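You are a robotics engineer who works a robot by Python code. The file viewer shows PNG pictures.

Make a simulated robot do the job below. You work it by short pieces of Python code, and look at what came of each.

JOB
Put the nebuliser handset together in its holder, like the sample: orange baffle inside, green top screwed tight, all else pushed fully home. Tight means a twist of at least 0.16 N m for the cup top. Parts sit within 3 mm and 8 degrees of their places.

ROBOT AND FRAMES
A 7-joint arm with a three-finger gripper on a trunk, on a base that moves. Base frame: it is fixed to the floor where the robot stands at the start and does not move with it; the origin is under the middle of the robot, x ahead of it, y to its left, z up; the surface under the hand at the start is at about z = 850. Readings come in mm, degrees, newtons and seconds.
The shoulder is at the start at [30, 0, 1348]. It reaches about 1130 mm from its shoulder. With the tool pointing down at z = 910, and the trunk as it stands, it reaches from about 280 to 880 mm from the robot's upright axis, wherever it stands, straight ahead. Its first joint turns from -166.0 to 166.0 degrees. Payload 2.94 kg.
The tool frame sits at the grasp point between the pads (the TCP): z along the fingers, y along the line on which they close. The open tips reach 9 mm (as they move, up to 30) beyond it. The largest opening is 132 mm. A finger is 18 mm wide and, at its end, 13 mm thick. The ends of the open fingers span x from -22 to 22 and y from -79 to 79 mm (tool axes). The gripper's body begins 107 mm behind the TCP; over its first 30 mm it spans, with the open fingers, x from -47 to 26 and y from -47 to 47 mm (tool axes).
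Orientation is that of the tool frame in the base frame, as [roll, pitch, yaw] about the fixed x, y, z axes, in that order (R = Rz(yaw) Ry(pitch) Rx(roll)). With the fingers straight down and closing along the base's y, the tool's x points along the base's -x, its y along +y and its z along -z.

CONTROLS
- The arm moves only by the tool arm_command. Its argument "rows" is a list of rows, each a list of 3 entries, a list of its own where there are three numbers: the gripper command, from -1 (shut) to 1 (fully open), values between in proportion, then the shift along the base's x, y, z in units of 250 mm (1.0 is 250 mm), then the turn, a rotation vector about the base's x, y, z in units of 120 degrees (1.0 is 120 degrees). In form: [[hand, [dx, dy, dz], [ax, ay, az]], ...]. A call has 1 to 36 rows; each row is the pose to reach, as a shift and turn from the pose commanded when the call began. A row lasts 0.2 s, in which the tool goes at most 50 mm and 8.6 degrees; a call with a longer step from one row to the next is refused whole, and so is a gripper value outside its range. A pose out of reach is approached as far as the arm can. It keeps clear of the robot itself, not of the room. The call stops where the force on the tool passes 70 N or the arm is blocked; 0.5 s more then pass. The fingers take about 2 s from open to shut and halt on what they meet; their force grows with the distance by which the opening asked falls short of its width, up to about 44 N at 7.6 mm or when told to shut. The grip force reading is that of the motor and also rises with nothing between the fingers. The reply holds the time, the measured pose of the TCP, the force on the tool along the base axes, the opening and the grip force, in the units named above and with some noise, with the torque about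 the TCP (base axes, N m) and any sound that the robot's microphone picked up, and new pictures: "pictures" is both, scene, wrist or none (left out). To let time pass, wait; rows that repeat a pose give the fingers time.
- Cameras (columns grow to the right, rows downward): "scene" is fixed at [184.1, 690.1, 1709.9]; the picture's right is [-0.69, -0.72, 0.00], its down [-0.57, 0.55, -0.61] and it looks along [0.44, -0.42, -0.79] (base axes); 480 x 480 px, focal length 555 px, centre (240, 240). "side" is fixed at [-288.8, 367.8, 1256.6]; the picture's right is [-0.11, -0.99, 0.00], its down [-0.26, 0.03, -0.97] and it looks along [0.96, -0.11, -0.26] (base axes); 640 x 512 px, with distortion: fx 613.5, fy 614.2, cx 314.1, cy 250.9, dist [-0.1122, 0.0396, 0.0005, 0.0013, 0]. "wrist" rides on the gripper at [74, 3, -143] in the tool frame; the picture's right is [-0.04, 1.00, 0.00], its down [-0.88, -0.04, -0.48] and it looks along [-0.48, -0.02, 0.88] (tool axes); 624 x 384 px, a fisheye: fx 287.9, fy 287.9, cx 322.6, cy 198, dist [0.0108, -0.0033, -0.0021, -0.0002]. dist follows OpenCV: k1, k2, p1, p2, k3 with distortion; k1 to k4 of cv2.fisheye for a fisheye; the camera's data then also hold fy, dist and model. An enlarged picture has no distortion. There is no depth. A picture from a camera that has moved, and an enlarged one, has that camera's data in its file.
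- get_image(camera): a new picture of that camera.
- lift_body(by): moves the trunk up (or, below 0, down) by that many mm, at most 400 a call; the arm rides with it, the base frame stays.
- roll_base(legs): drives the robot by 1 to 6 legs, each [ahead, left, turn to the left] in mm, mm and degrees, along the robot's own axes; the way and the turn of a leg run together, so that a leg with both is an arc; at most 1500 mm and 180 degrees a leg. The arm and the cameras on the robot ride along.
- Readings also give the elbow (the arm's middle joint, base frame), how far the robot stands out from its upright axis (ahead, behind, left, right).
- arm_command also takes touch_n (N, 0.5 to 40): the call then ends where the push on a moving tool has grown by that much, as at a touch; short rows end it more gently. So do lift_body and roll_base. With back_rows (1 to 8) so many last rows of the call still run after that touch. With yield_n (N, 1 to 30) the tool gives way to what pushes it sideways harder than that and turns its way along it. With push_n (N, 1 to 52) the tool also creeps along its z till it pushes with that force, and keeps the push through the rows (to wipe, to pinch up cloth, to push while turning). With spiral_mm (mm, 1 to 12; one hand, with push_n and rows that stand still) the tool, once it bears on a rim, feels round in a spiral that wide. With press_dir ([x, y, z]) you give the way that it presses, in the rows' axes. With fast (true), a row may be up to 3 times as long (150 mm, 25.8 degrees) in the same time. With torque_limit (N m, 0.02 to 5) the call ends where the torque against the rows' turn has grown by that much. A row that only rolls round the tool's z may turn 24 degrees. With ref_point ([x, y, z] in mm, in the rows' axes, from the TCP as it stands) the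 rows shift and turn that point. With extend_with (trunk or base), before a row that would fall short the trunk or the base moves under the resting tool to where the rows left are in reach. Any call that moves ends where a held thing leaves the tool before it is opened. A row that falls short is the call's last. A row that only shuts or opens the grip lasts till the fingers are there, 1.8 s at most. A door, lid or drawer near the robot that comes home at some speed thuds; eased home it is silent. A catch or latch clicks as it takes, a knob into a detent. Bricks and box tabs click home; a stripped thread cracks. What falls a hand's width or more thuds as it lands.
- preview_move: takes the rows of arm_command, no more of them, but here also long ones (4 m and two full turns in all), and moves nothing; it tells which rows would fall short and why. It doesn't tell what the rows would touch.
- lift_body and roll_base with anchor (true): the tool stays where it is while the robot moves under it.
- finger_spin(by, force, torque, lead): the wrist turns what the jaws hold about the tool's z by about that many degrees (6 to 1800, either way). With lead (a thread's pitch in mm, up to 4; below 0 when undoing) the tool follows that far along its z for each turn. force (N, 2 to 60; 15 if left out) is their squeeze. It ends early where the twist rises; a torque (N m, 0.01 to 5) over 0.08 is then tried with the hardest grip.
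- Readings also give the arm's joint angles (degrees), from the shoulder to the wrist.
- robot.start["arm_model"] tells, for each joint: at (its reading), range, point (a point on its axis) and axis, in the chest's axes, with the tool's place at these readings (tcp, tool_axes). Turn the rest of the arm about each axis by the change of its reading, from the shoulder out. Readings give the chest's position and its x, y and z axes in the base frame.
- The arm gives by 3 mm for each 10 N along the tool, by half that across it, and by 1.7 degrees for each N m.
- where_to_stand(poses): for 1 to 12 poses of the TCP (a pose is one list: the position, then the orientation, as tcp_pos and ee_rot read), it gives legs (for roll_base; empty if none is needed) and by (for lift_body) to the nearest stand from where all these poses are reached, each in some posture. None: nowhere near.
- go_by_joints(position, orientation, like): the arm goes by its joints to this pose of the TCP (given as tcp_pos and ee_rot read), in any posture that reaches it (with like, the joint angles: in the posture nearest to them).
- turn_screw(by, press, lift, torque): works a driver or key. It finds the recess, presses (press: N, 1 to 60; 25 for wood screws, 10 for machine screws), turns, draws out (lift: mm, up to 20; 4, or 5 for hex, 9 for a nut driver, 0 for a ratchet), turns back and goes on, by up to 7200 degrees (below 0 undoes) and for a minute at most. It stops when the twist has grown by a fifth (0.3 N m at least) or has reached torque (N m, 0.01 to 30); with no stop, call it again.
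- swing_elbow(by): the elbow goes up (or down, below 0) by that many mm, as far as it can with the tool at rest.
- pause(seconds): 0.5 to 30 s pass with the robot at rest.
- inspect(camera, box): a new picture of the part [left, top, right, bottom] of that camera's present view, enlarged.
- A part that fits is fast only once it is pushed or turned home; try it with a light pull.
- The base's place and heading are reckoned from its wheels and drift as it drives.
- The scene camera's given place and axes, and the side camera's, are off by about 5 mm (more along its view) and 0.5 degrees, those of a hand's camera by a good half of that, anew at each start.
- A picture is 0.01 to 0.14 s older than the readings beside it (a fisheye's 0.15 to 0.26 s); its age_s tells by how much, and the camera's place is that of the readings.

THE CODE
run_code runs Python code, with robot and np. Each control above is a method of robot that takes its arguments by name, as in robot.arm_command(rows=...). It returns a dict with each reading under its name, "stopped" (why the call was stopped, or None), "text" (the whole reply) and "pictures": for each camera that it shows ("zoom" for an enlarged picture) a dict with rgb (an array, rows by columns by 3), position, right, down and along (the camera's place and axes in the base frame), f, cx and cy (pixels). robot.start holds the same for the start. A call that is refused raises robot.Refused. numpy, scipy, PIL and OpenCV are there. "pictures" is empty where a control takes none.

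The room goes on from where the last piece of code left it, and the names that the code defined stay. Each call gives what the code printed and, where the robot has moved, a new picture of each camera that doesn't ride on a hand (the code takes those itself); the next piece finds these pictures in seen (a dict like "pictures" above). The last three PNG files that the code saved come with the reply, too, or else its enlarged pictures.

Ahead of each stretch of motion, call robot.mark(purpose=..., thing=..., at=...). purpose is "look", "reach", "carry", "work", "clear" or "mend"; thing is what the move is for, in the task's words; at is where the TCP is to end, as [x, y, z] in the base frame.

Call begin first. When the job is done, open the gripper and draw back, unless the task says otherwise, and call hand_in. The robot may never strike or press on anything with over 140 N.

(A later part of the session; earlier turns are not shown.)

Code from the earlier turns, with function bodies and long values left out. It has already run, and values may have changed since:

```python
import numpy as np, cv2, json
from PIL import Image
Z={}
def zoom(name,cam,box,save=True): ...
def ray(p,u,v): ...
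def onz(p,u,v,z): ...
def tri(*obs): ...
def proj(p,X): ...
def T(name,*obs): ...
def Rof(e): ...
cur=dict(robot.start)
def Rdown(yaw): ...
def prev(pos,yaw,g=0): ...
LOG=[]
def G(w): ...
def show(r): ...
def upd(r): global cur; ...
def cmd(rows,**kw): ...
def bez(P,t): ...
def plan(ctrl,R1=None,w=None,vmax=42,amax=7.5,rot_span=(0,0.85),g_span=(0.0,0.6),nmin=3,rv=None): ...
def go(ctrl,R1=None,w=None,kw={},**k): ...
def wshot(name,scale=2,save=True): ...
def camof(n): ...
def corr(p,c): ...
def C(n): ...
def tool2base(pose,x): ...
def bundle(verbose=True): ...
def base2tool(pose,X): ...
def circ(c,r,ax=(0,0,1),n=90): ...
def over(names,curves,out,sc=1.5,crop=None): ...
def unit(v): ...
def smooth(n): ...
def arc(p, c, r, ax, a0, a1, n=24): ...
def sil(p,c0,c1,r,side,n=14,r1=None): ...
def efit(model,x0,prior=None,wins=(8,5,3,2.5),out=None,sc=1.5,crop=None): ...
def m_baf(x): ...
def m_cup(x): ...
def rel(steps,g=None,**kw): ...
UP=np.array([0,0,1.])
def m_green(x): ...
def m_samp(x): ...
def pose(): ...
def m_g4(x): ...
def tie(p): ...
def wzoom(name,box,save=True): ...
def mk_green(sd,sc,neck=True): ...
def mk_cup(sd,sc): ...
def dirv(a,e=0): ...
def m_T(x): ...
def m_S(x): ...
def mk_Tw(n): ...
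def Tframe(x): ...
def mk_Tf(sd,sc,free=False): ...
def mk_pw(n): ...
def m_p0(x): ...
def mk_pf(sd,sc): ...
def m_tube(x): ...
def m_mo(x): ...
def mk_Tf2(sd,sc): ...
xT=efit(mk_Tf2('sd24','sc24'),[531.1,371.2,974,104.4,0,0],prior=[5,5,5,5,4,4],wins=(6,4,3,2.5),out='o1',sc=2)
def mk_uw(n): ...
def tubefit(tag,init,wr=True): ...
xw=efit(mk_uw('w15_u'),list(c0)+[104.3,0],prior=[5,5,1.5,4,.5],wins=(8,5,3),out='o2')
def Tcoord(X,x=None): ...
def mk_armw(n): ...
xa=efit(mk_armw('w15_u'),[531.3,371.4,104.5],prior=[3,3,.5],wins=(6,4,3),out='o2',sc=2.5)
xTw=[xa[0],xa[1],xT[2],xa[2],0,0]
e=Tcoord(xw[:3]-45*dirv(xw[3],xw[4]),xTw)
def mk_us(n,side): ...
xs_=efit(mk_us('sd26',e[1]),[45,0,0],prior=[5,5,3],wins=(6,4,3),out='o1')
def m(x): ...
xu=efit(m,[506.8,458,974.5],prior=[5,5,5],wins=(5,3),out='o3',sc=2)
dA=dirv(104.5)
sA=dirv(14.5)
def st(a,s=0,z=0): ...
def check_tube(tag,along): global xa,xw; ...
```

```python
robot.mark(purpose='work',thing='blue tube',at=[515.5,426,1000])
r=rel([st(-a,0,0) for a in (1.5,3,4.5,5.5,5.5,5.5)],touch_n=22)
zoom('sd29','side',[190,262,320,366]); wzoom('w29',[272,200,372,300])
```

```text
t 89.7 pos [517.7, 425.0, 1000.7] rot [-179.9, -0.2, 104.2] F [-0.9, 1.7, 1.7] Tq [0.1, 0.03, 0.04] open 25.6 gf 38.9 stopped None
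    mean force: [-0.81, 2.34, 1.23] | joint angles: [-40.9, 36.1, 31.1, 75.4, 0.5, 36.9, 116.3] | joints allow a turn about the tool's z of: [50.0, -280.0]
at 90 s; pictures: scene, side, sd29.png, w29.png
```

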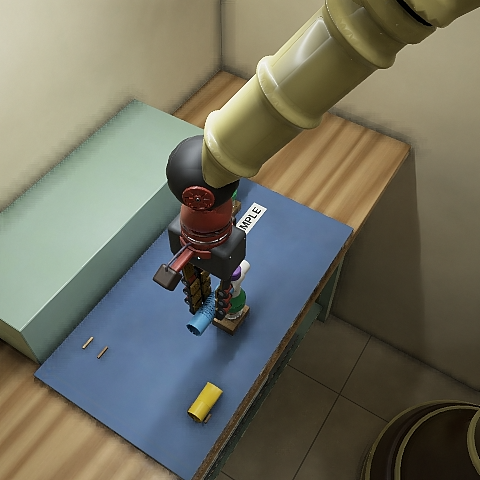

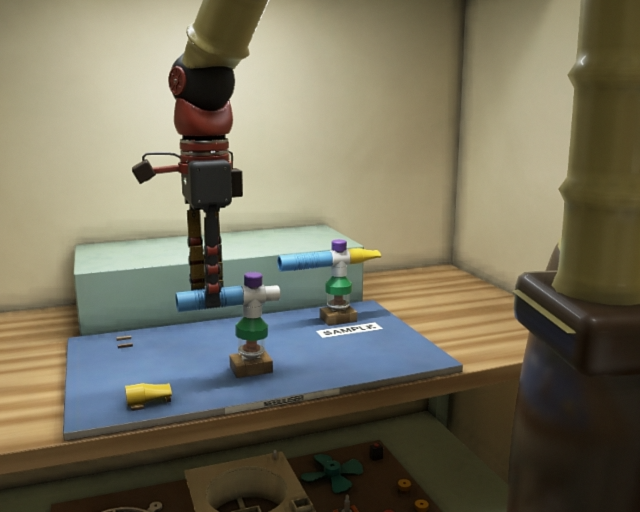

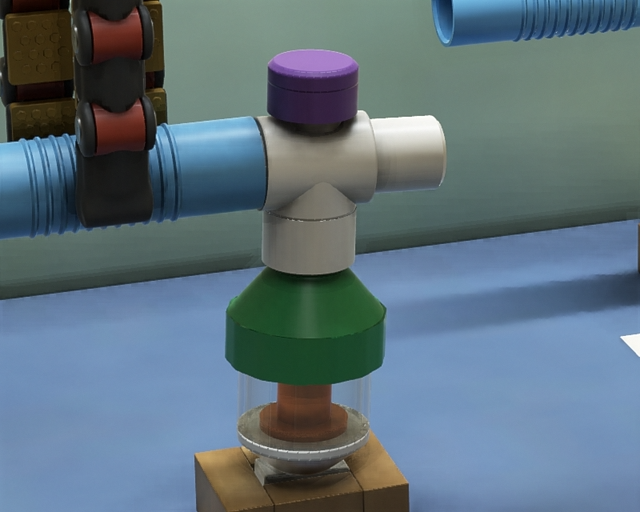

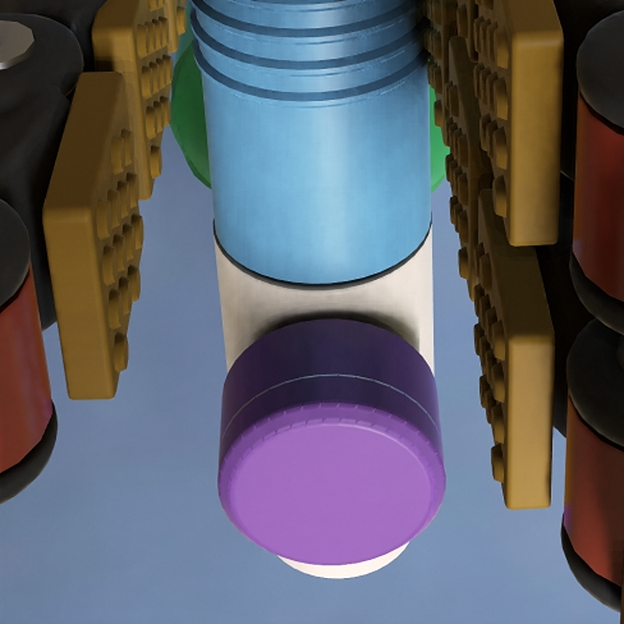

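```python
def mk_stack(sd,sc):
    def m(x):
        c,d,up=Tframe(x); o=[]
        n=sd;p=C(n)
        for s in (1,-1): o+=[(n,sil(p,c-d*22,c-d*35,10.7,s,8)),(n,sil(p,c-up*28,c-up*16,13.3,s,6)),(n,sil(p,c+up*16,c+up*27,13,s,6))]
        o+=[(n,arc(p,c-up*30,13.3,up,-70,70,16)),(n,arc(p,c-d*36.8,10.7,d,-60,60,10)),(n,arc(p,c+up*24,13,up,-70,70,12)),(n,arc(p,c-up*60,23.1,up,-75,75,16)),(n,arc(p,c-up*46,23.1,up,-75,75,16)),(n,arc(p,c-up*84.3,19.4,up,-75,75,16))]
        if sc:
            n=sc;p=C(n)
            o+=[(n,sil(p,c-d*26,c-d*35,10.7,1,8)),(n,sil(p,c-d*26,c-d*35,10.7,-1,8)),(n,arc(p,c-up*60,23.1,up,0,75,12)),(n,arc(p,c-up*84.3,19.4,up,-10,75,12)),(n,arc(p,c-d*36.8,10.7,d,-60,60,10))]
        return o
    return m
zoom('sc29','scene',[190,250,275,335],save=False)
x=efit(mk_stack('sd29','sc29'),list(np.array(xT[:3])-5.5*dA+0.6*UP)+[104.5,3,0],prior=[3,3,3,2,3,1],wins=(10,6,4,3),out='o1',sc=2)
print(Tcoord(x[:3]))
zoom('sd29f','side',[222,340,280,386])
im=Z['sd29f']['rgb']; print(im.shape)
```

```text
fit [532.69, 366.0, 974.72, 103.94, 3.07, 0.4] rms 0.74
[-5.39  0.43  0.35]
(512, 640, 3)
at 90 s; pictures: o1.png, sd29f.png
```

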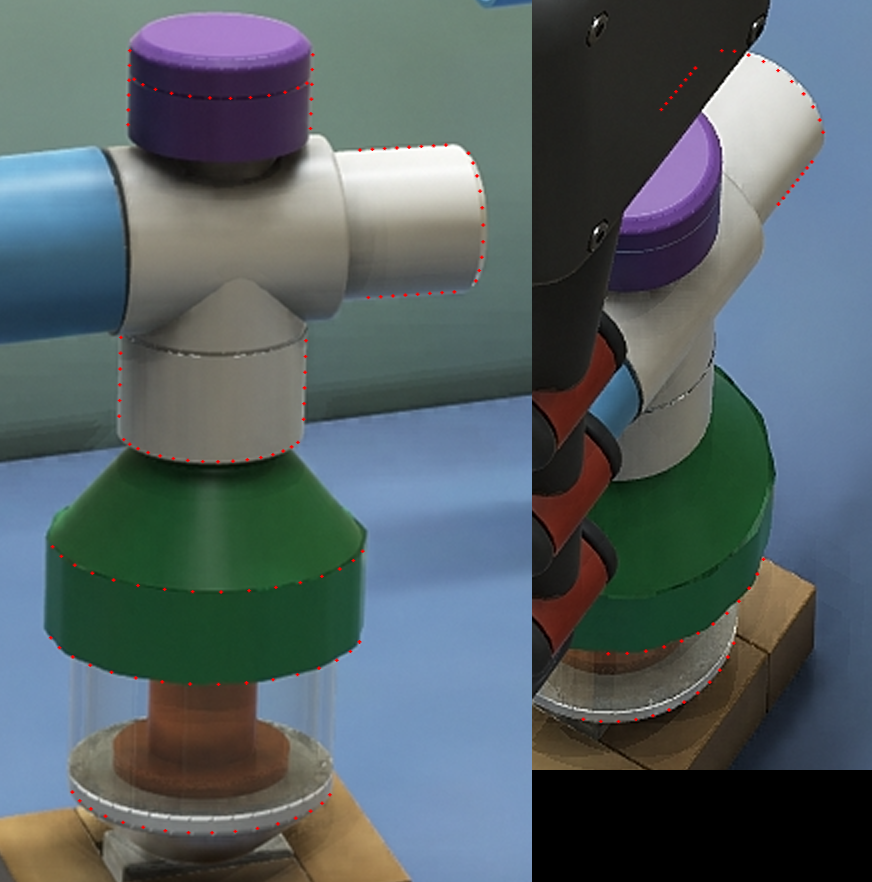

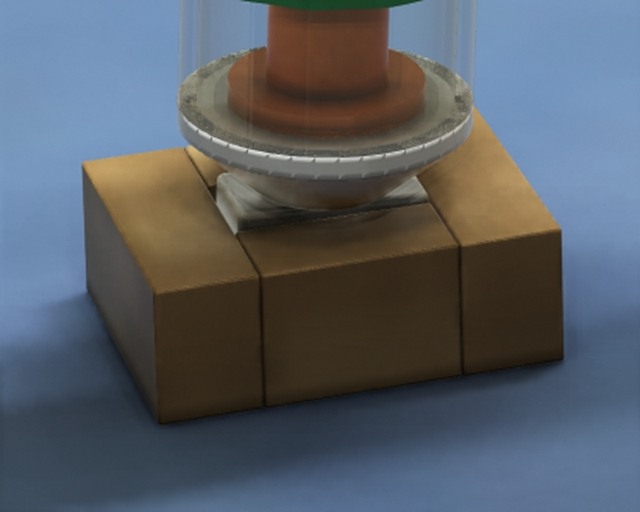

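```python
r=rel([st(-a,0,0) for a in (1.5,3,3,3)],touch_n=18)
def look_stack(tag,init,box=[190,262,320,366]):
    zoom('sd'+tag,'side',box,save=False)
    x=efit(mk_stack('sd'+tag,None),init,prior=[.3,3,3,.3,3,.1],wins=(10,6,4,3),out='o1',sc=2); print('T moved',Tcoord(x[:3])); return x
x=look_stack('30',list(x[:3]-2*dA)+[104,4,0.4])
wzoom('w30',[272,200,372,300])
```

```text
t 90.7 pos [518.5, 425.0, 1000.9] rot [180.0, -0.4, 104.2] F [-1.0, 3.8, 1.3] Tq [0.16, 0.06, 0.0] open 25.6 gf 39.1 stopped None
    mean force: [-0.95, 4.2, 2.11] | joint angles: [-40.6, 35.9, 31.2, 75.6, 0.8, 36.7, 115.9] | joints allow a turn about the tool's z of: [50.0, -280.0]
fit [533.32, 364.24, 974.76, 104.05, 3.27, 0.35] rms 0.91
T moved [-7.25  0.6   0.4 ]
at 91 s; pictures: scene, side, o1.png, w30.png
```

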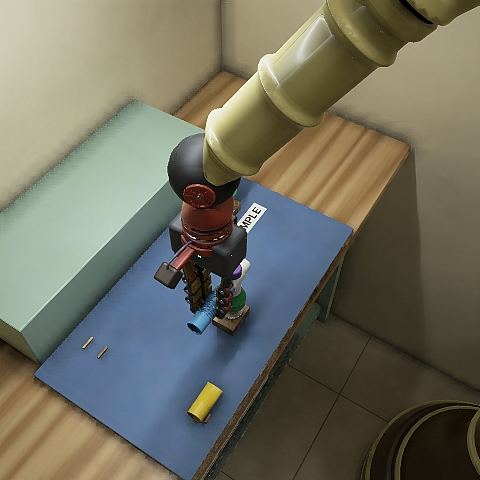

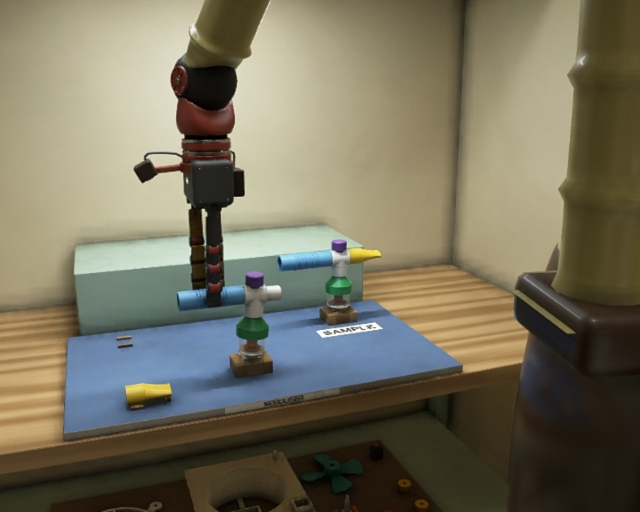

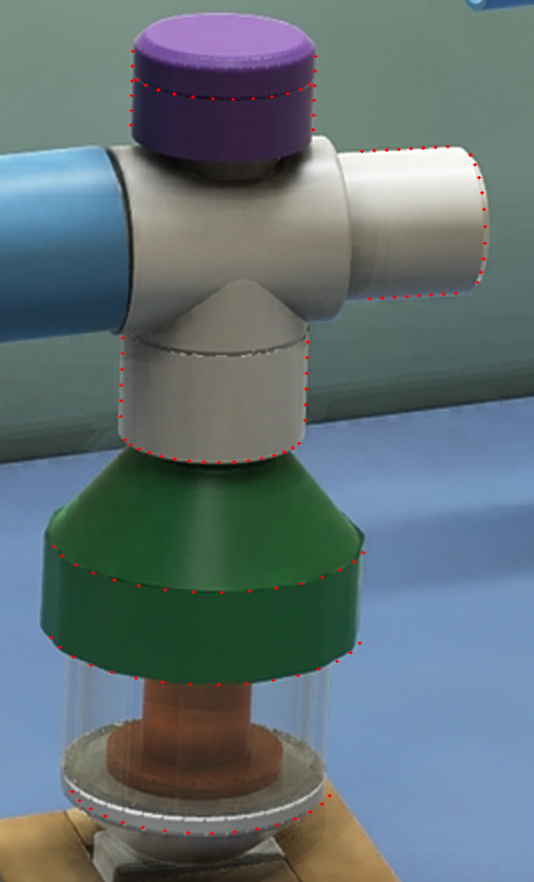

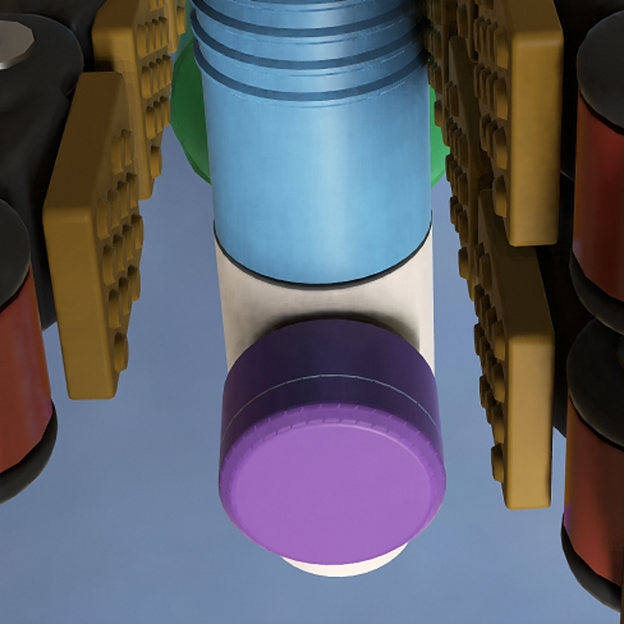

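```python
def stt(a,s=0,z=0,pit=0): return list(dA*a+sA*s+UP*z)+list(sA*pit)
ref=(-35*dA-25*UP).tolist()
r=rel([stt(-0.7,0,0.1,1.5),stt(-1.8,0,0.3,3.2),stt(-3,0,0.4,4.6),stt(-3.5,0,0.5,5),stt(-3.5,0,0.5,5),stt(-3.5,0,0.5,5)],ref_point=ref,touch_n=18)
F=np.array(cur.get('mean force',cur['wrist_force'])); print('F along',F@dA,'Tq sA',np.array(cur['wrist_torque'])@sA)
x=look_stack('31',list(x[:3]-2.3*dA)+[104,5.3,0.4])
wzoom('w31',[272,200,372,300]); zoom('sd31b','side',[160,255,310,375])
```

```text
t 92.1 pos [520.7, 417.1, 1004.8] rot [179.8, -5.1, 104.2] F [-2.3, 6.1, 3.0] Tq [0.17, 0.05, 0.02] open 25.6 gf 39.3 stopped None
    mean force: [-1.57, 5.42, 2.88] | joint angles: [-38.4, 34.0, 32.4, 77.3, 8.3, 34.0, 107.4] | joints allow a turn about the tool's z of: [60.0, -280.0]
F along 5.640456817214817 Tq sA 0.1771040990670004
fit [533.95, 361.28, 975.05, 104.09, 6.05, 0.42] rms 0.73
T moved [-10.28   0.45   0.69]
at 92 s; pictures: scene, side, o1.png, w31.png, sd31b.png
```

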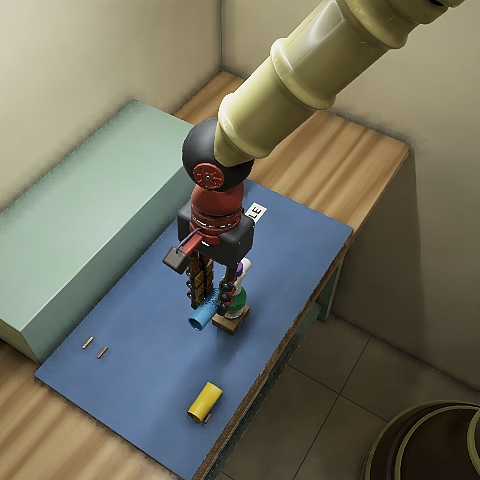

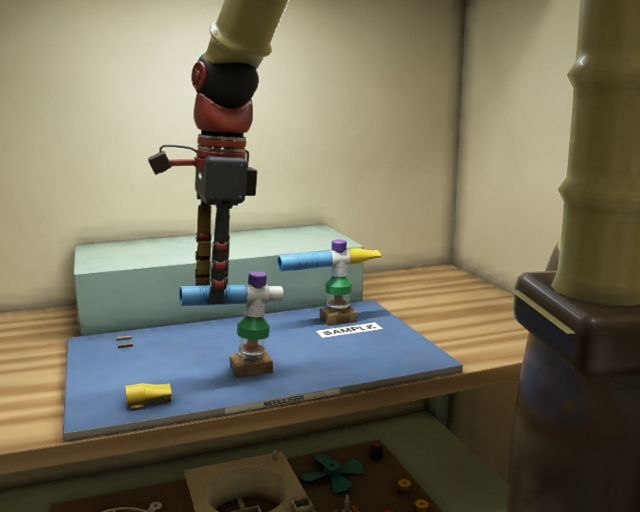

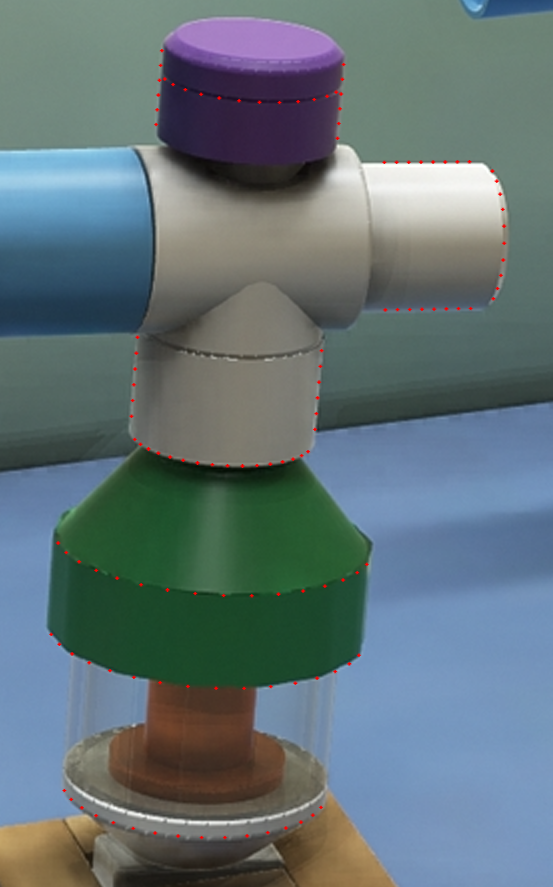

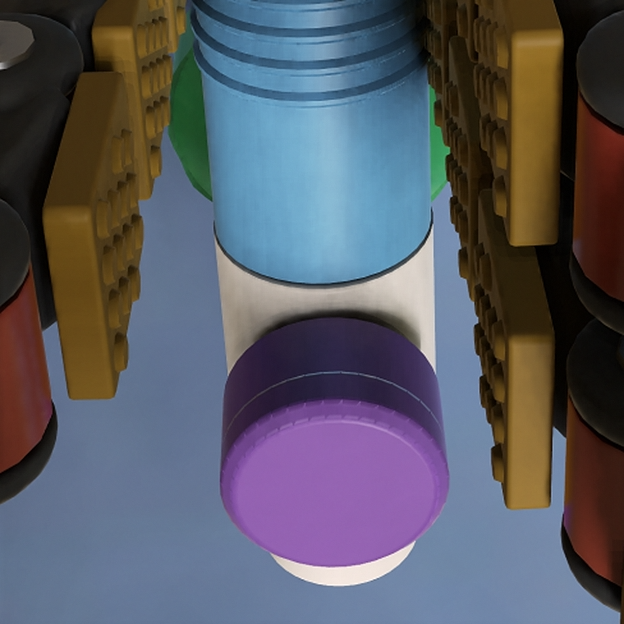

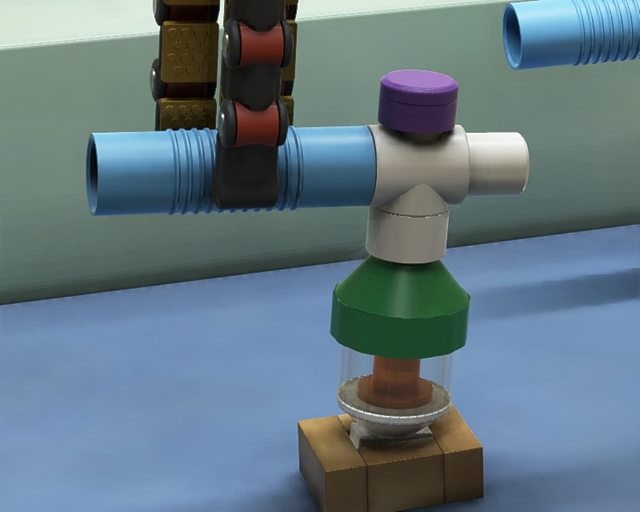

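```python
ref=(-37*dA-28*UP).tolist()
r=rel([stt(-0.5,0,-0.4,-1.2),stt(-1.2,0,-0.8,-2.5),stt(-2,0,-1.2,-3.5),stt(-2,0,-1.2,-3.5),stt(-2,0,-1.2,-3.5)],ref_point=ref,touch_n=14)
def FT():
    F=np.array(cur.get('mean force',cur['wrist_force'])); print('F along',round(F@dA,1),'side',round(F@sA,1),'z',F[2],'Tq sA',round(np.array(cur['wrist_torque'])@sA,2))
FT()
x=look_stack('32',list(x[:3]-0.7*dA)+[104,6.3,0.4])
wzoom('w32',[272,200,372,300]); zoom('sd32b','side',[160,255,310,375])
```

```text
t 93.3 pos [518.6, 420.0, 1001.5] rot [179.7, -2.1, 104.1] F [-2.7, 10.8, 3.3] Tq [0.45, 0.11, 0.01] open 25.6 gf 39.0 stopped None
    mean force: [-2.53, 10.12, 3.03] | joint angles: [-39.6, 34.9, 31.7, 76.6, 3.4, 35.1, 112.7] | joints allow a turn about the tool's z of: [50.0, -280.0]
F along 10.4 side 0.1 z 3.03 Tq sA 0.46
fit [534.09, 361.38, 975.35, 104.1, 3.37, 0.4] rms 0.89
T moved [-10.21   0.6    0.99]
at 93 s; pictures: scene, side, o1.png, w32.png, sd32b.png
```

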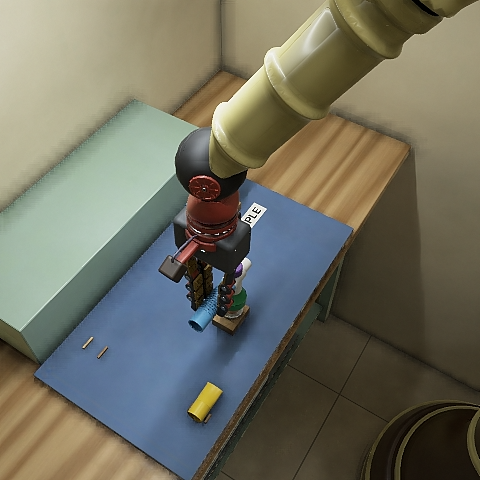

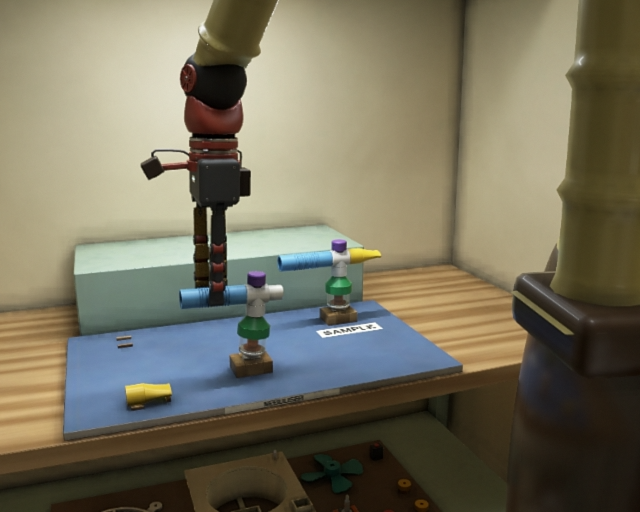

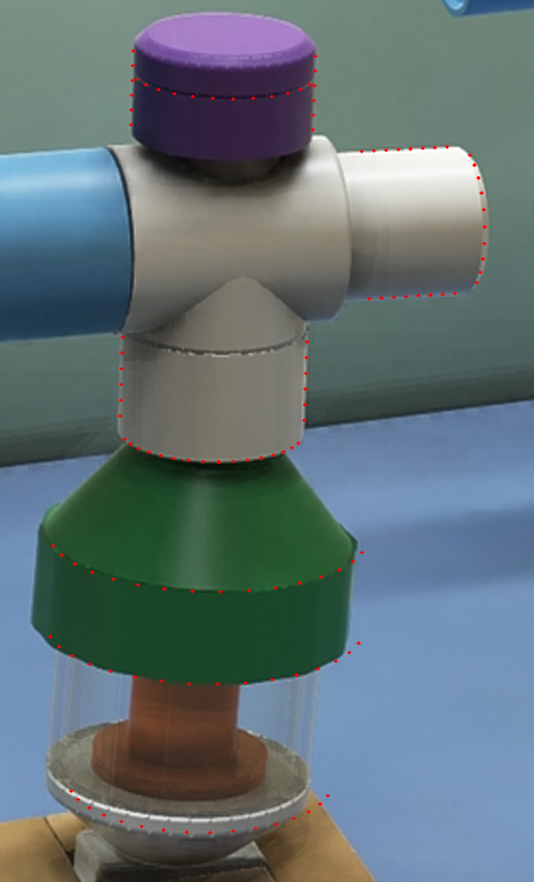

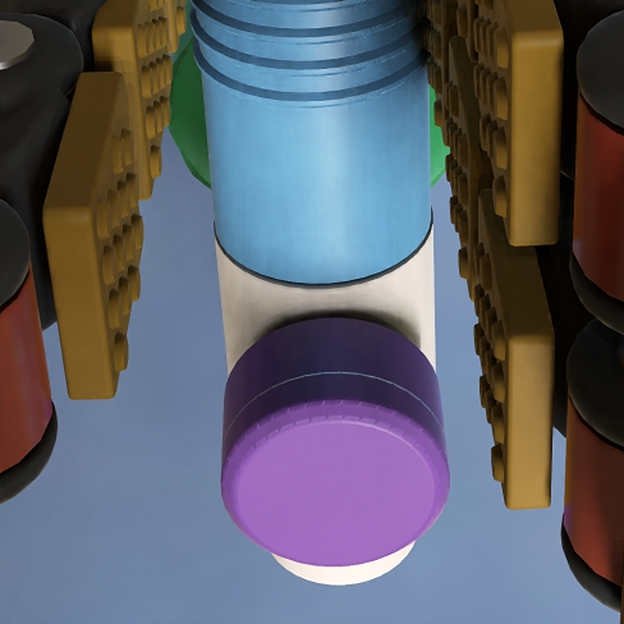

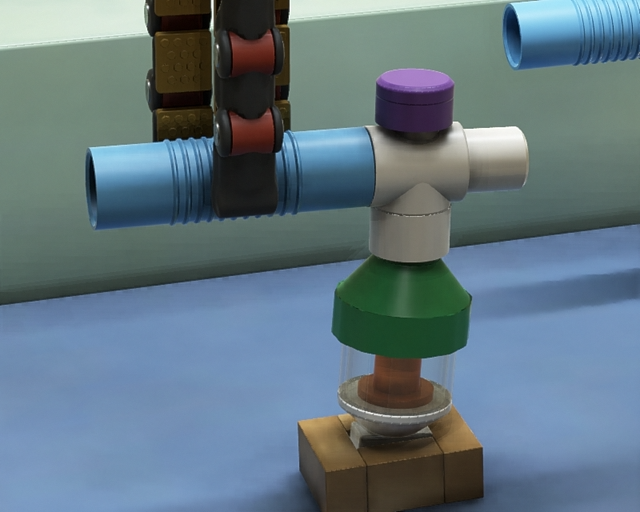

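```python
a=zoom('sdA','side',[225,270,285,318],save=False)['rgb']; b=zoom('sdB','side',[312,236,372,284],save=False)['rgb']
Image.fromarray(np.hstack([a,b])).resize((1600,640),Image.BICUBIC).save('o1.png')
wzoom('w33',[300,235,348,283])
```

```text
at 93 s; pictures: o1.png, w33.png
```

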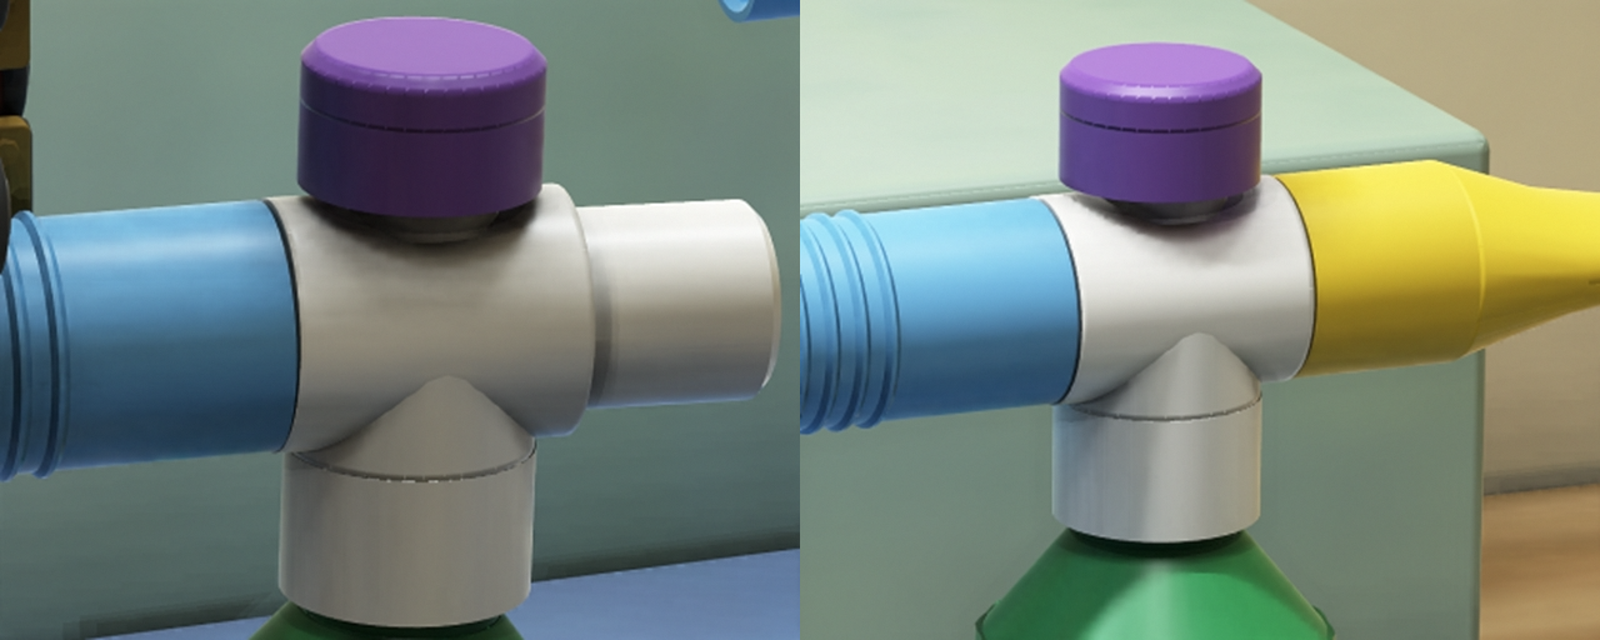

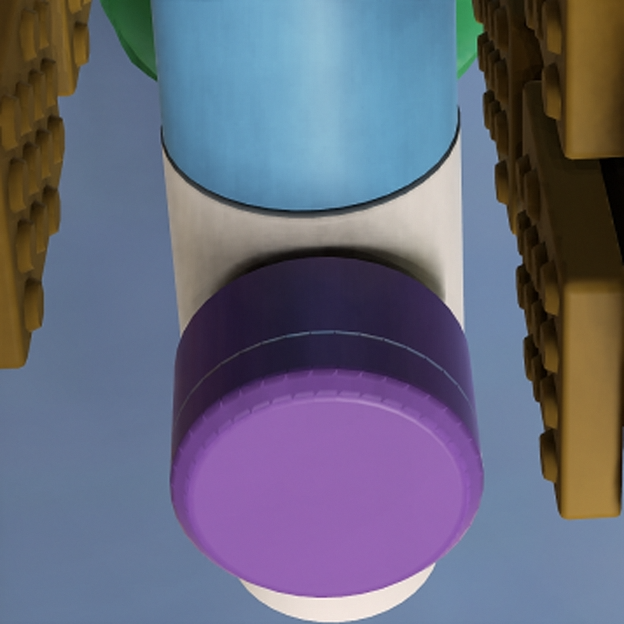

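```python
ref=(-36*dA-26*UP).tolist()
r=rel([stt(-1,0,-0.3,-0.3),stt(-2,0,-0.6,-0.6),stt(-3,0,-0.8,-0.8),stt(-3,0,-0.8,-0.8),stt(-3,0,-0.8,-0.8)],ref_point=ref,touch_n=10)
FT()
zoom('sd33b','side',[160,255,310,375])
```

```text
t 94.5 pos [520.6, 419.1, 1003.7] rot [179.7, -2.0, 104.2] F [-4.5, 15.7, 3.9] Tq [0.63, 0.19, -0.05] open 25.6 gf 39.2 stopped None
    mean force: [-3.69, 14.97, 4.62] | joint angles: [-39.5, 34.9, 31.7, 76.7, 3.3, 35.3, 112.7] | joints allow a turn about the tool's z of: [50.0, -280.0]
F along 15.4 side 0.2 z 4.62 Tq sA 0.66
at 95 s; pictures: scene, side, sd33b.png
```

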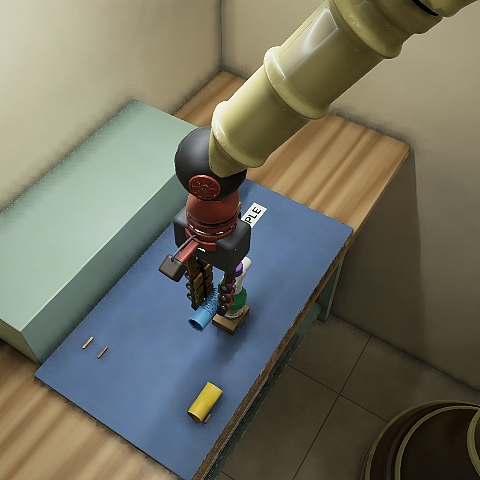

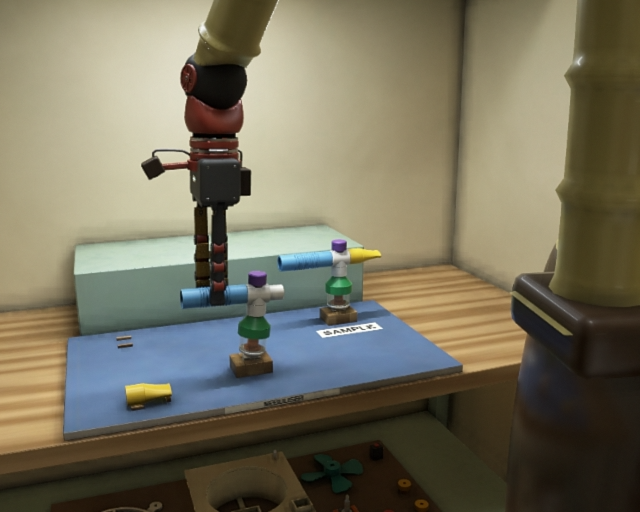

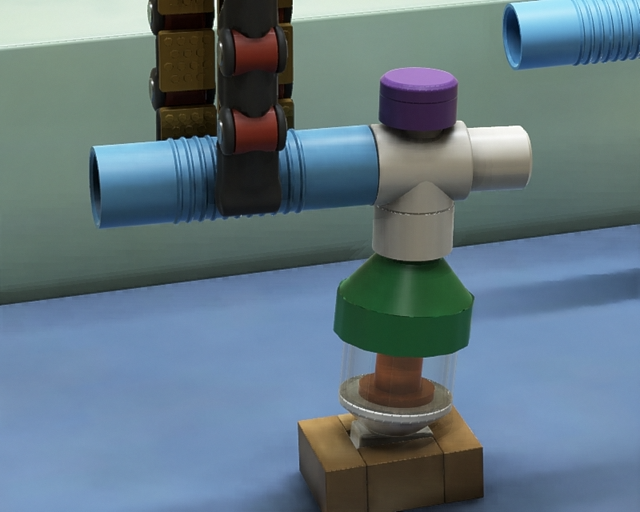

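```python
ref=(-36*dA-26*UP).tolist()
r=rel([stt(-1.3,0,-0.1,1.1),stt(-2.6,0,-0.2,2.2),stt(-3.9,0,-0.3,3.3),stt(-5,0,-0.4,4),stt(-5,0,-0.4,4),stt(-5,0,-0.4,4)],ref_point=ref,touch_n=12)
FT()
zoom('sd34b','side',[160,255,310,375]); zoom('sd34f','side',[222,340,280,386])
```

```text
t 95.9 pos [522.2, 414.3, 1005.5] rot [179.5, -5.5, 104.0] F [-6.1, 19.9, 10.2] Tq [0.57, 0.26, -0.05] open 25.6 gf 38.8 stopped None
    mean force: [-5.98, 18.29, 8.86] | joint angles: [-37.6, 33.5, 32.6, 77.7, 9.4, 33.4, 105.8] | joints allow a turn about the tool's z of: [60.0, -280.0]
F along 19.2 side -1.2 z 8.86 Tq sA 0.62
at 96 s; pictures: scene, side, sd34b.png, sd34f.png
```

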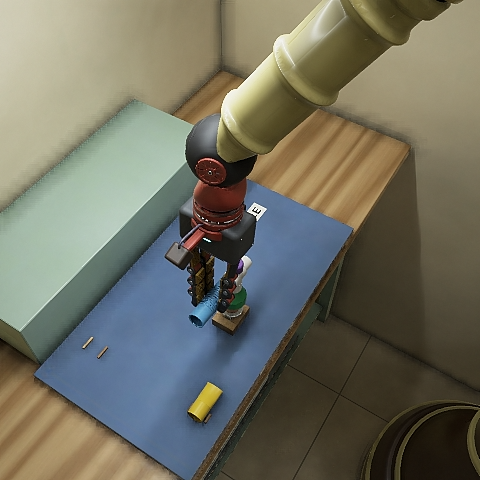

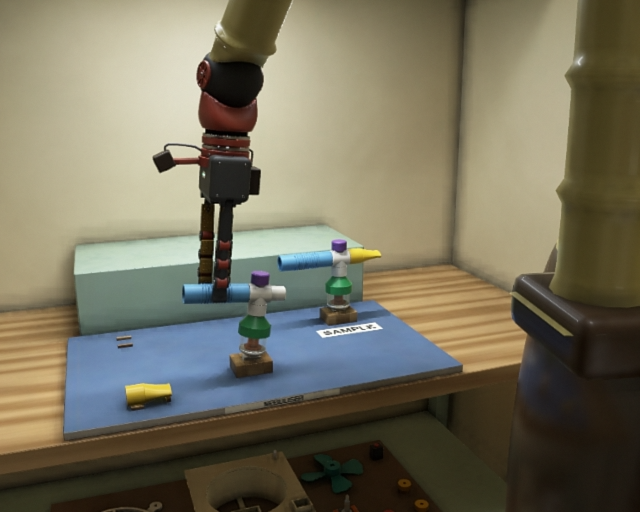

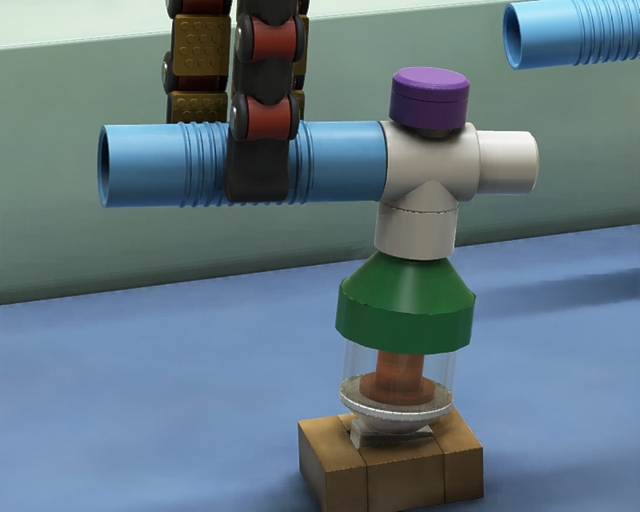

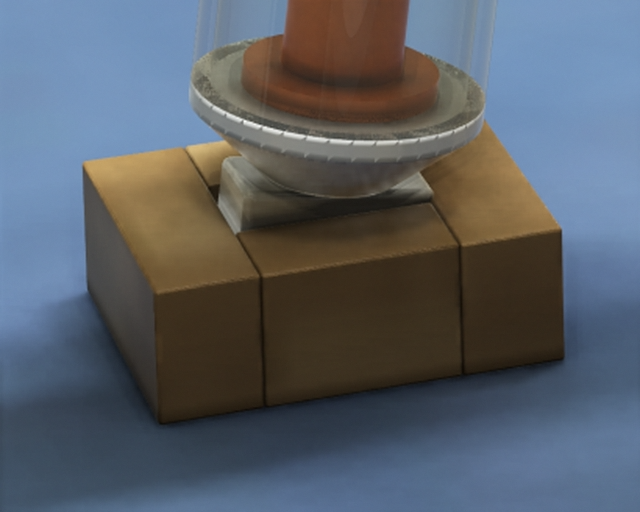

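```python
ref=(-38*dA-22*UP).tolist()
fr=(0.12,0.3,0.5,0.7,0.87,1,1)
r=rel([stt(22*f,-0.3*f,0.8*f,-4.7*f) for f in fr],ref_point=ref)
FT()
x=look_stack('35',list(xT[:3])+[104.3,0,0.4])
r=rel([st(a) for a in (2,4,5.5,5.5,5.5)],touch_n=6)
FT()
zoom('sd36b','side',[160,255,310,375]); wzoom('w36',[272,200,372,300])
```

```text
t 97.5 pos [515.7, 429.1, 998.8] rot [-179.8, -0.1, 104.3] F [-0.9, 0.1, -0.3] Tq [-0.05, -0.02, 0.0] open 25.6 gf 38.6 stopped None
    joint angles: [-41.3, 36.7, 30.8, 74.9, 0.1, 37.2, 116.9] | joints allow a turn about the tool's z of: [50.0, -290.0]
F along 0.3 side -0.8 z -0.3 Tq sA -0.05
fit [530.88, 370.1, 975.21, 104.38, -0.69, 0.43] rms 0.84
T moved [-0.96 -0.28  0.83]
t 98.6 pos [514.6, 434.5, 997.9] rot [-180.0, -0.1, 104.4] F [0.0, -0.6, -1.0] Tq [0.01, 0.01, 0.0] open 25.6 gf 39.1 stopped None
    mean force: [-0.04, -0.24, -0.82] | joint angles: [-41.7, 36.9, 30.7, 74.6, 0.2, 37.3, 117.2] | joints allow a turn about the tool's z of: [50.0, -290.0]
F along -0.2 side -0.1 z -0.82 Tq sA 0.01
at 99 s; pictures: scene, side, o1.png, sd36b.png, w36.png
```

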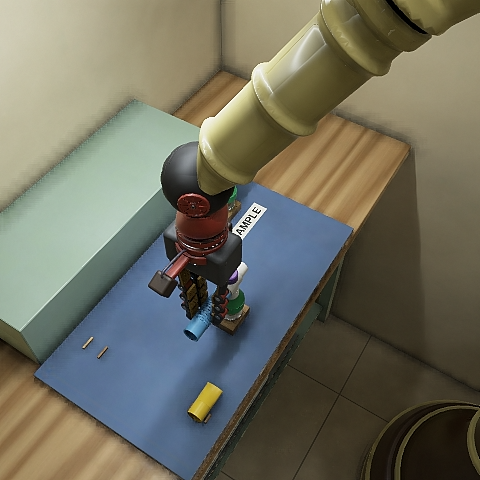

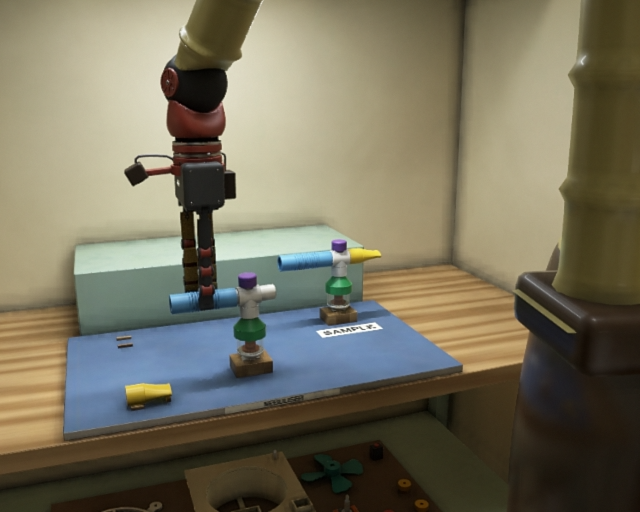

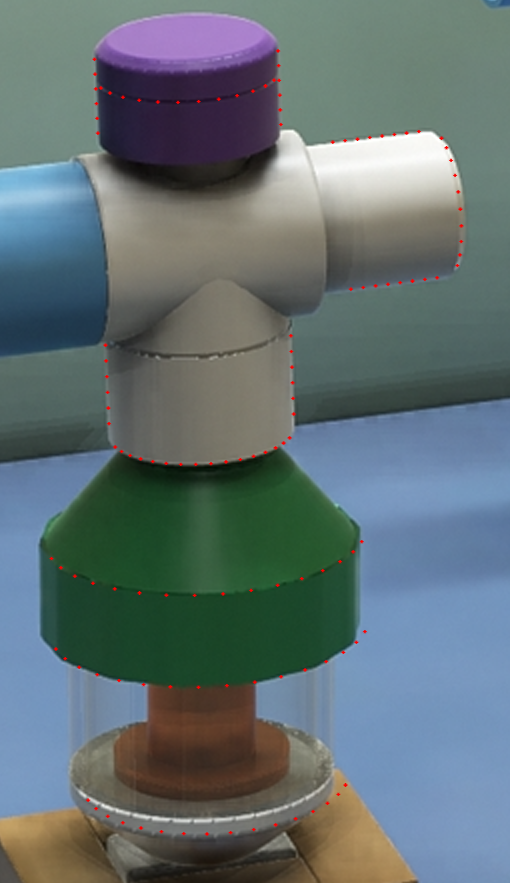

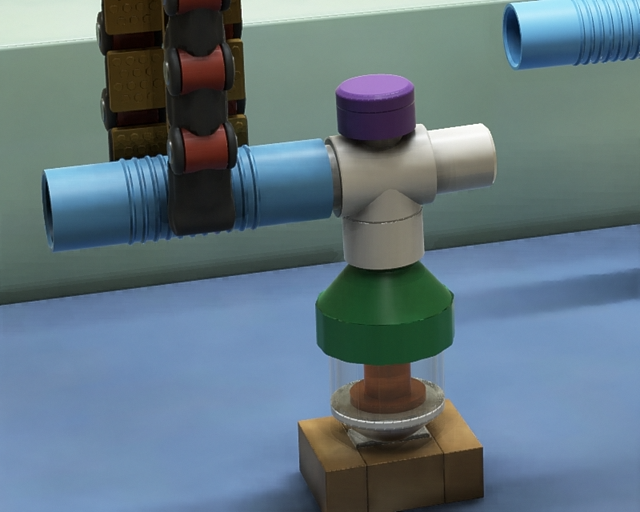

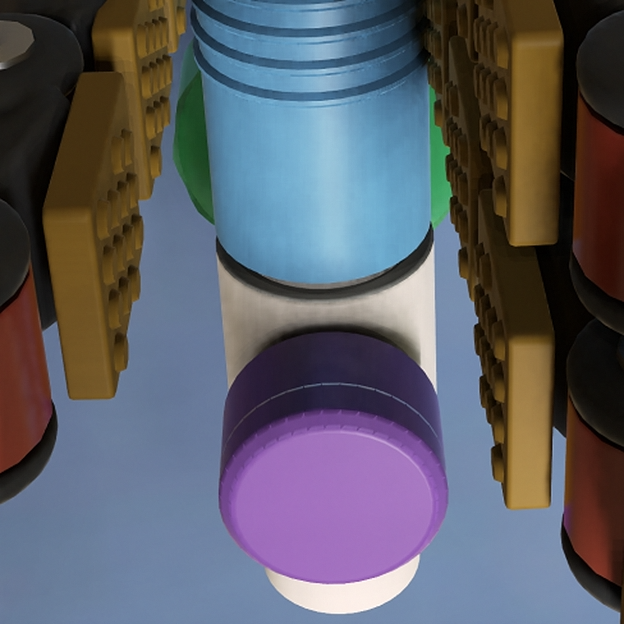

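```python
import io,contextlib
def quiet(f,*a,**k):
    with contextlib.redirect_stdout(io.StringIO()): return f(*a,**k)
c00=np.array(xT[:3])
def inimg(n,pts):
    uv=proj(C(n),pts); h,w=Z[n]['rgb'].shape[:2]; return (uv[:,0].min()>4)&(uv[:,0].max()<w-4)&(uv[:,1].min()>4)&(uv[:,1].max()<h-4)
def fit3(n,a,z,pT,pG,pU,gap,out=None):
    p=C(n)
    def fr(x): d=dirv(104.4,x[2]); return c00+dA*x[0]+UP*x[1],d,np.cross(sA,d)
    def mT(x):
        c,d,up=fr(x); o=[]
        for s in (1,-1): o+=[(n,sil(p,c-d*22,c-d*35,10.7,s,8)),(n,sil(p,c-up*28,c-up*16,13.3,s,8)),(n,sil(p,c+up*16,c+up*27,13,s,8))]
        return o+[(n,arc(p,c-up*30,13.3,up,-70,70,16)),(n,arc(p,c-d*36.8,10.7,d,-60,60,10)),(n,arc(p,c+up*24,13,up,-70,70,12))]
    def mG(x):
        c,d,up=fr(x); o=[]
        for s in (1,-1): o+=[(n,sil(p,c-up*58,c-up*48,23.1,s,8))]
        return o+[(n,arc(p,c-up*60,23.1,up,-80,80,20)),(n,arc(p,c-up*46,23.1,up,-80,80,20))]
    def mC(x):
        c,d,up=fr(x); return [(n,arc(p,c-up*84.3,19.4,up,-88,88,24)),(n,arc(p,c-up*82.3,19.4,up,80,120,8)),(n,arc(p,c-up*82.3,19.4,up,-120,-80,8))]
    x0=[a+(16+gap),z+16*np.radians(pT),pU]
    far=inimg(n,[fr(x0)[0]+fr(x0)[1]*98])
    def mU(x):
        c,d,up=fr(x); o=[]
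        for s in (1,-1): o+=[(n,sil(p,c+d*4,c+d*20,13.3,s,12))]+([(n,sil(p,c+d*70,c+d*87,13.3,s,12))] if far else [(n,sil(p,c+d*25,c+d*40,13.3,s,2))])
        return o+([(n,arc(p,c+d*90,13.3,d,-70,70,12))] if far else [(n,arc(p,c,13.3,d,-70,70,12))])
    t=quiet(efit,mT,[a,z,pT],prior=[4,4,4],wins=(7,4,3))
    g=quiet(efit,mG,[-104*np.radians(pG),z,pG],prior=[4,4,4],wins=(7,4,3))
    u=quiet(efit,mU,x0,prior=[4,4,4],wins=(7,4,3))
    ct,dt,ut=fr(t); cg,dg,ug=fr(g); cu,du,uu=fr(u)
    mouth=ct-30*ut-(cg-30*ug)
    print(n,'T',t.round(2),'G',g.round(2),'tube',u.round(2),'| gap',round((cu-ct)@dt-16,2),'lat',round((cu-ct)@ut,2),'mis',round(u[2]-t[2],1),'| T on neck: lat',round(mouth@dg,2),'ax',round(mouth@ug,2),'kink',round(t[2]-g[2],1),far)
    return t,g,u
fit3('sd27',0,0,0,0,0,22.5); fit3('sd28',-2.2,0.2,1.2,1.2,0,1.5); fit3('sd29',-5.4,.35,3,3,1,.7); fit3('sd30',-7.2,.4,3.3,4.2,1,.6)
fit3('sd31b',-10.3,.7,6,6,5.3,.3); fit3('sd32b',-10.2,1,3.4,6.3,2.4,.3); fit3('sd33b',-11.3,1.3,3.4,7,2.4,.3); fit3('sd34b',-14,1.8,7,7.5,6,.3); fit3('sd35',-1,.8,-.7,1,0,0); fit3('sd36b',1.5,.6,-2.5,0,0,3)
def m_arms(x):
    c=np.array(x[:3]); d=dirv(x[3]); n='w7_T'; p=C(n); o=[]
    for s in (1,-1): o+=[(n,sil(p,c+d*20,c+d*35,x[4],s,10)),(n,sil(p,c-d*22,c-d*35,x[5],s,10)),(n,sil(p,c-d*14,c+d*14,13.3,s,10))]
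    return o+[(n,arc(p,c+d*x[6],x[4],d,-60,60,12)),(n,arc(p,c-d*x[7],x[5],d,-60,60,12)),(n,arc(p,c+UP*24,6,UP,0,350,20))]
efit(m_arms,[603.56,473.65,890.83,140.84,10.7,10.7,36.7,36.7],prior=[2,2,.3,2,1,1,2,2],wins=(4,3,2))
zoom('sd37','side',[190,262,320,366])
```

```text
sd27 T [ 0.29 -0.21 -0.45] G [0.15 0.06 0.3 ] tube [ 3.854e+01 -7.400e-01 -1.000e-02] | gap 22.25 lat -0.23 mis 0.4 | T on neck: lat -0.26 ax -0.27 kink -0.8 True
sd28 T [-1.81  0.03  0.6 ] G [-2.01  0.3   1.94] tube [15.36  0.81  0.03] | gap 1.17 lat 0.6 mis -0.6 | T on neck: lat -0.51 ax -0.26 kink -1.3 True
sd29 T [-5.2   0.29  2.7 ] G [-5.1   0.66  3.15] tube [10.68  1.55  0.86] | gap -0.08 lat 0.5 mis -1.8 | T on neck: lat -0.35 ax -0.36 kink -0.4 False
sd30 T [-7.12  0.46  3.06] G [-7.63  0.7   4.87] tube [8.82 2.03 0.56] | gap -0.0 lat 0.72 mis -2.5 | T on neck: lat -0.46 ax -0.27 kink -1.8 False
sd31b T [-10.24   0.75   5.84] G [-10.2    0.99   6.23] tube [5.78 2.49 4.94] | gap 0.12 lat 0.11 mis -0.9 | T on neck: lat -0.28 ax -0.24 kink -0.4 True
sd32b T [-10.07   1.15   3.17] G [-11.37   1.01   6.94] tube [6.02 2.22 2.05] | gap 0.12 lat 0.18 mis -1.1 | T on neck: lat -0.66 ax 0.05 kink -3.8 True
sd33b T [-11.33   1.43   3.39] G [-12.9   1.1   7.8] tube [4.77 2.71 1.95] | gap 0.15 lat 0.33 mis -1.4 | T on neck: lat -0.71 ax 0.21 kink -4.4 True
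sd34b T [-13.74   1.52   7.12] G [-13.88   1.92   8.17] tube [2.19 3.81 5.53] | gap 0.09 lat 0.3 mis -1.6 | T on neck: lat -0.47 ax -0.42 kink -1.0 True
sd35 T [-1.07  0.64 -0.89] G [-1.8   0.74  1.36] tube [14.8  -0.03 -0.14] | gap -0.12 lat -0.42 mis 0.7 | T on neck: lat -0.45 ax -0.09 kink -2.2 False
sd36b T [ 1.24  0.3  -1.92] G [0.78 0.39 0.12] tube [ 1.998e+01 -2.200e-01 -1.000e-02] | gap 2.75 lat 0.12 mis 1.9 | T on neck: lat -0.61 ax -0.07 kink -2.0 True
fit [603.52, 473.69, 890.81, 140.85, 10.69, 10.67, 36.29, 36.89] rms 0.35
at 99 s; pictures: sd37.png
```

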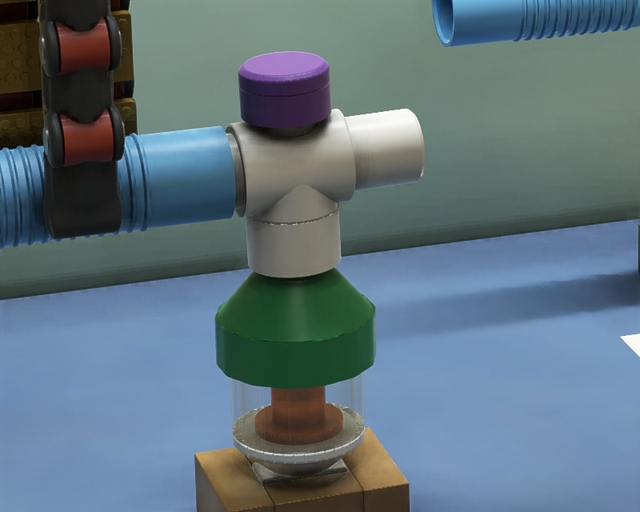

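```python
print(LOG[-1].keys())
for l in LOG[-9:]:
    print(l['time'],[s for s in l['text'].split('\n') if 'heard' in s or 'stop' in s],l.get('heard'))
print(LOG[-5]['text'])
r=robot.inspect(camera='side',box=[222,270,282,318]); print(r['text'])
def crop(n,b,s): return cv2.resize(np.ascontiguousarray(Z[n]['rgb'][b[1]:b[3],b[0]:b[2]]),None,fx=s,fy=s,interpolation=cv2.INTER_CUBIC)
Image.fromarray(crop('w_T',(185,240,365,400),6)).save('o1.png')
Image.fromarray(np.hstack([crop('sd_T',(125,125,410,365),3),crop('sc18',(110,60,370,300),3)])).save('o2.png')
```

```text
dict_keys(['stopped', 'text', 'time', 'tcp_pos', 'ee_rot', 'wrist_force', 'mean force', 'wrist_torque', 'opening', 'grasp_force', 'joint angles', 'elbow', "joints allow a turn about the tool's z of", 'trunk travel left (down, up)', 'robot x, y, heading', 'stands out', 'chest position', 'chest axes'])
88.3 [] None
89.7 [] None
90.7 [] None
92.1 [] None
93.3 [] None
94.5 [] None
95.9 [] None
97.5 [] None
98.6 [] None
time: 93.3
tcp_pos: [518.6, 420.0, 1001.5]
ee_rot: [179.7, -2.1, 104.1]
wrist_force: [-2.7, 10.8, 3.3]
mean force: [-2.53, 10.12, 3.03]
wrist_torque: [0.45, 0.11, 0.01]
opening: 25.6
grasp_force: 39.0
joint angles: [-39.6, 34.9, 31.7, 76.6, 3.4, 35.1, 112.7]
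elbow: [299.0, 221.2, 1581.0]
joints allow a turn about the tool's z of: [50.0, -280.0]
trunk travel left (down, up): [-412.0, 128.0]
robot x, y, heading: [-2.6, 2.9, -0.2]
stands out: [587.0, 270.0, 508.0, 270.0]
chest position: [5.1, 7.8, 1346.4]
chest axes: [[1.0, 0.0001, -0.0039], [-0.0001, 1.0, -0.0059], [0.0039, 0.0059, 1.0]]
10.60 times; it has an f, cx and cy of its own
at 99 s; pictures: o1.png, o2.png
```

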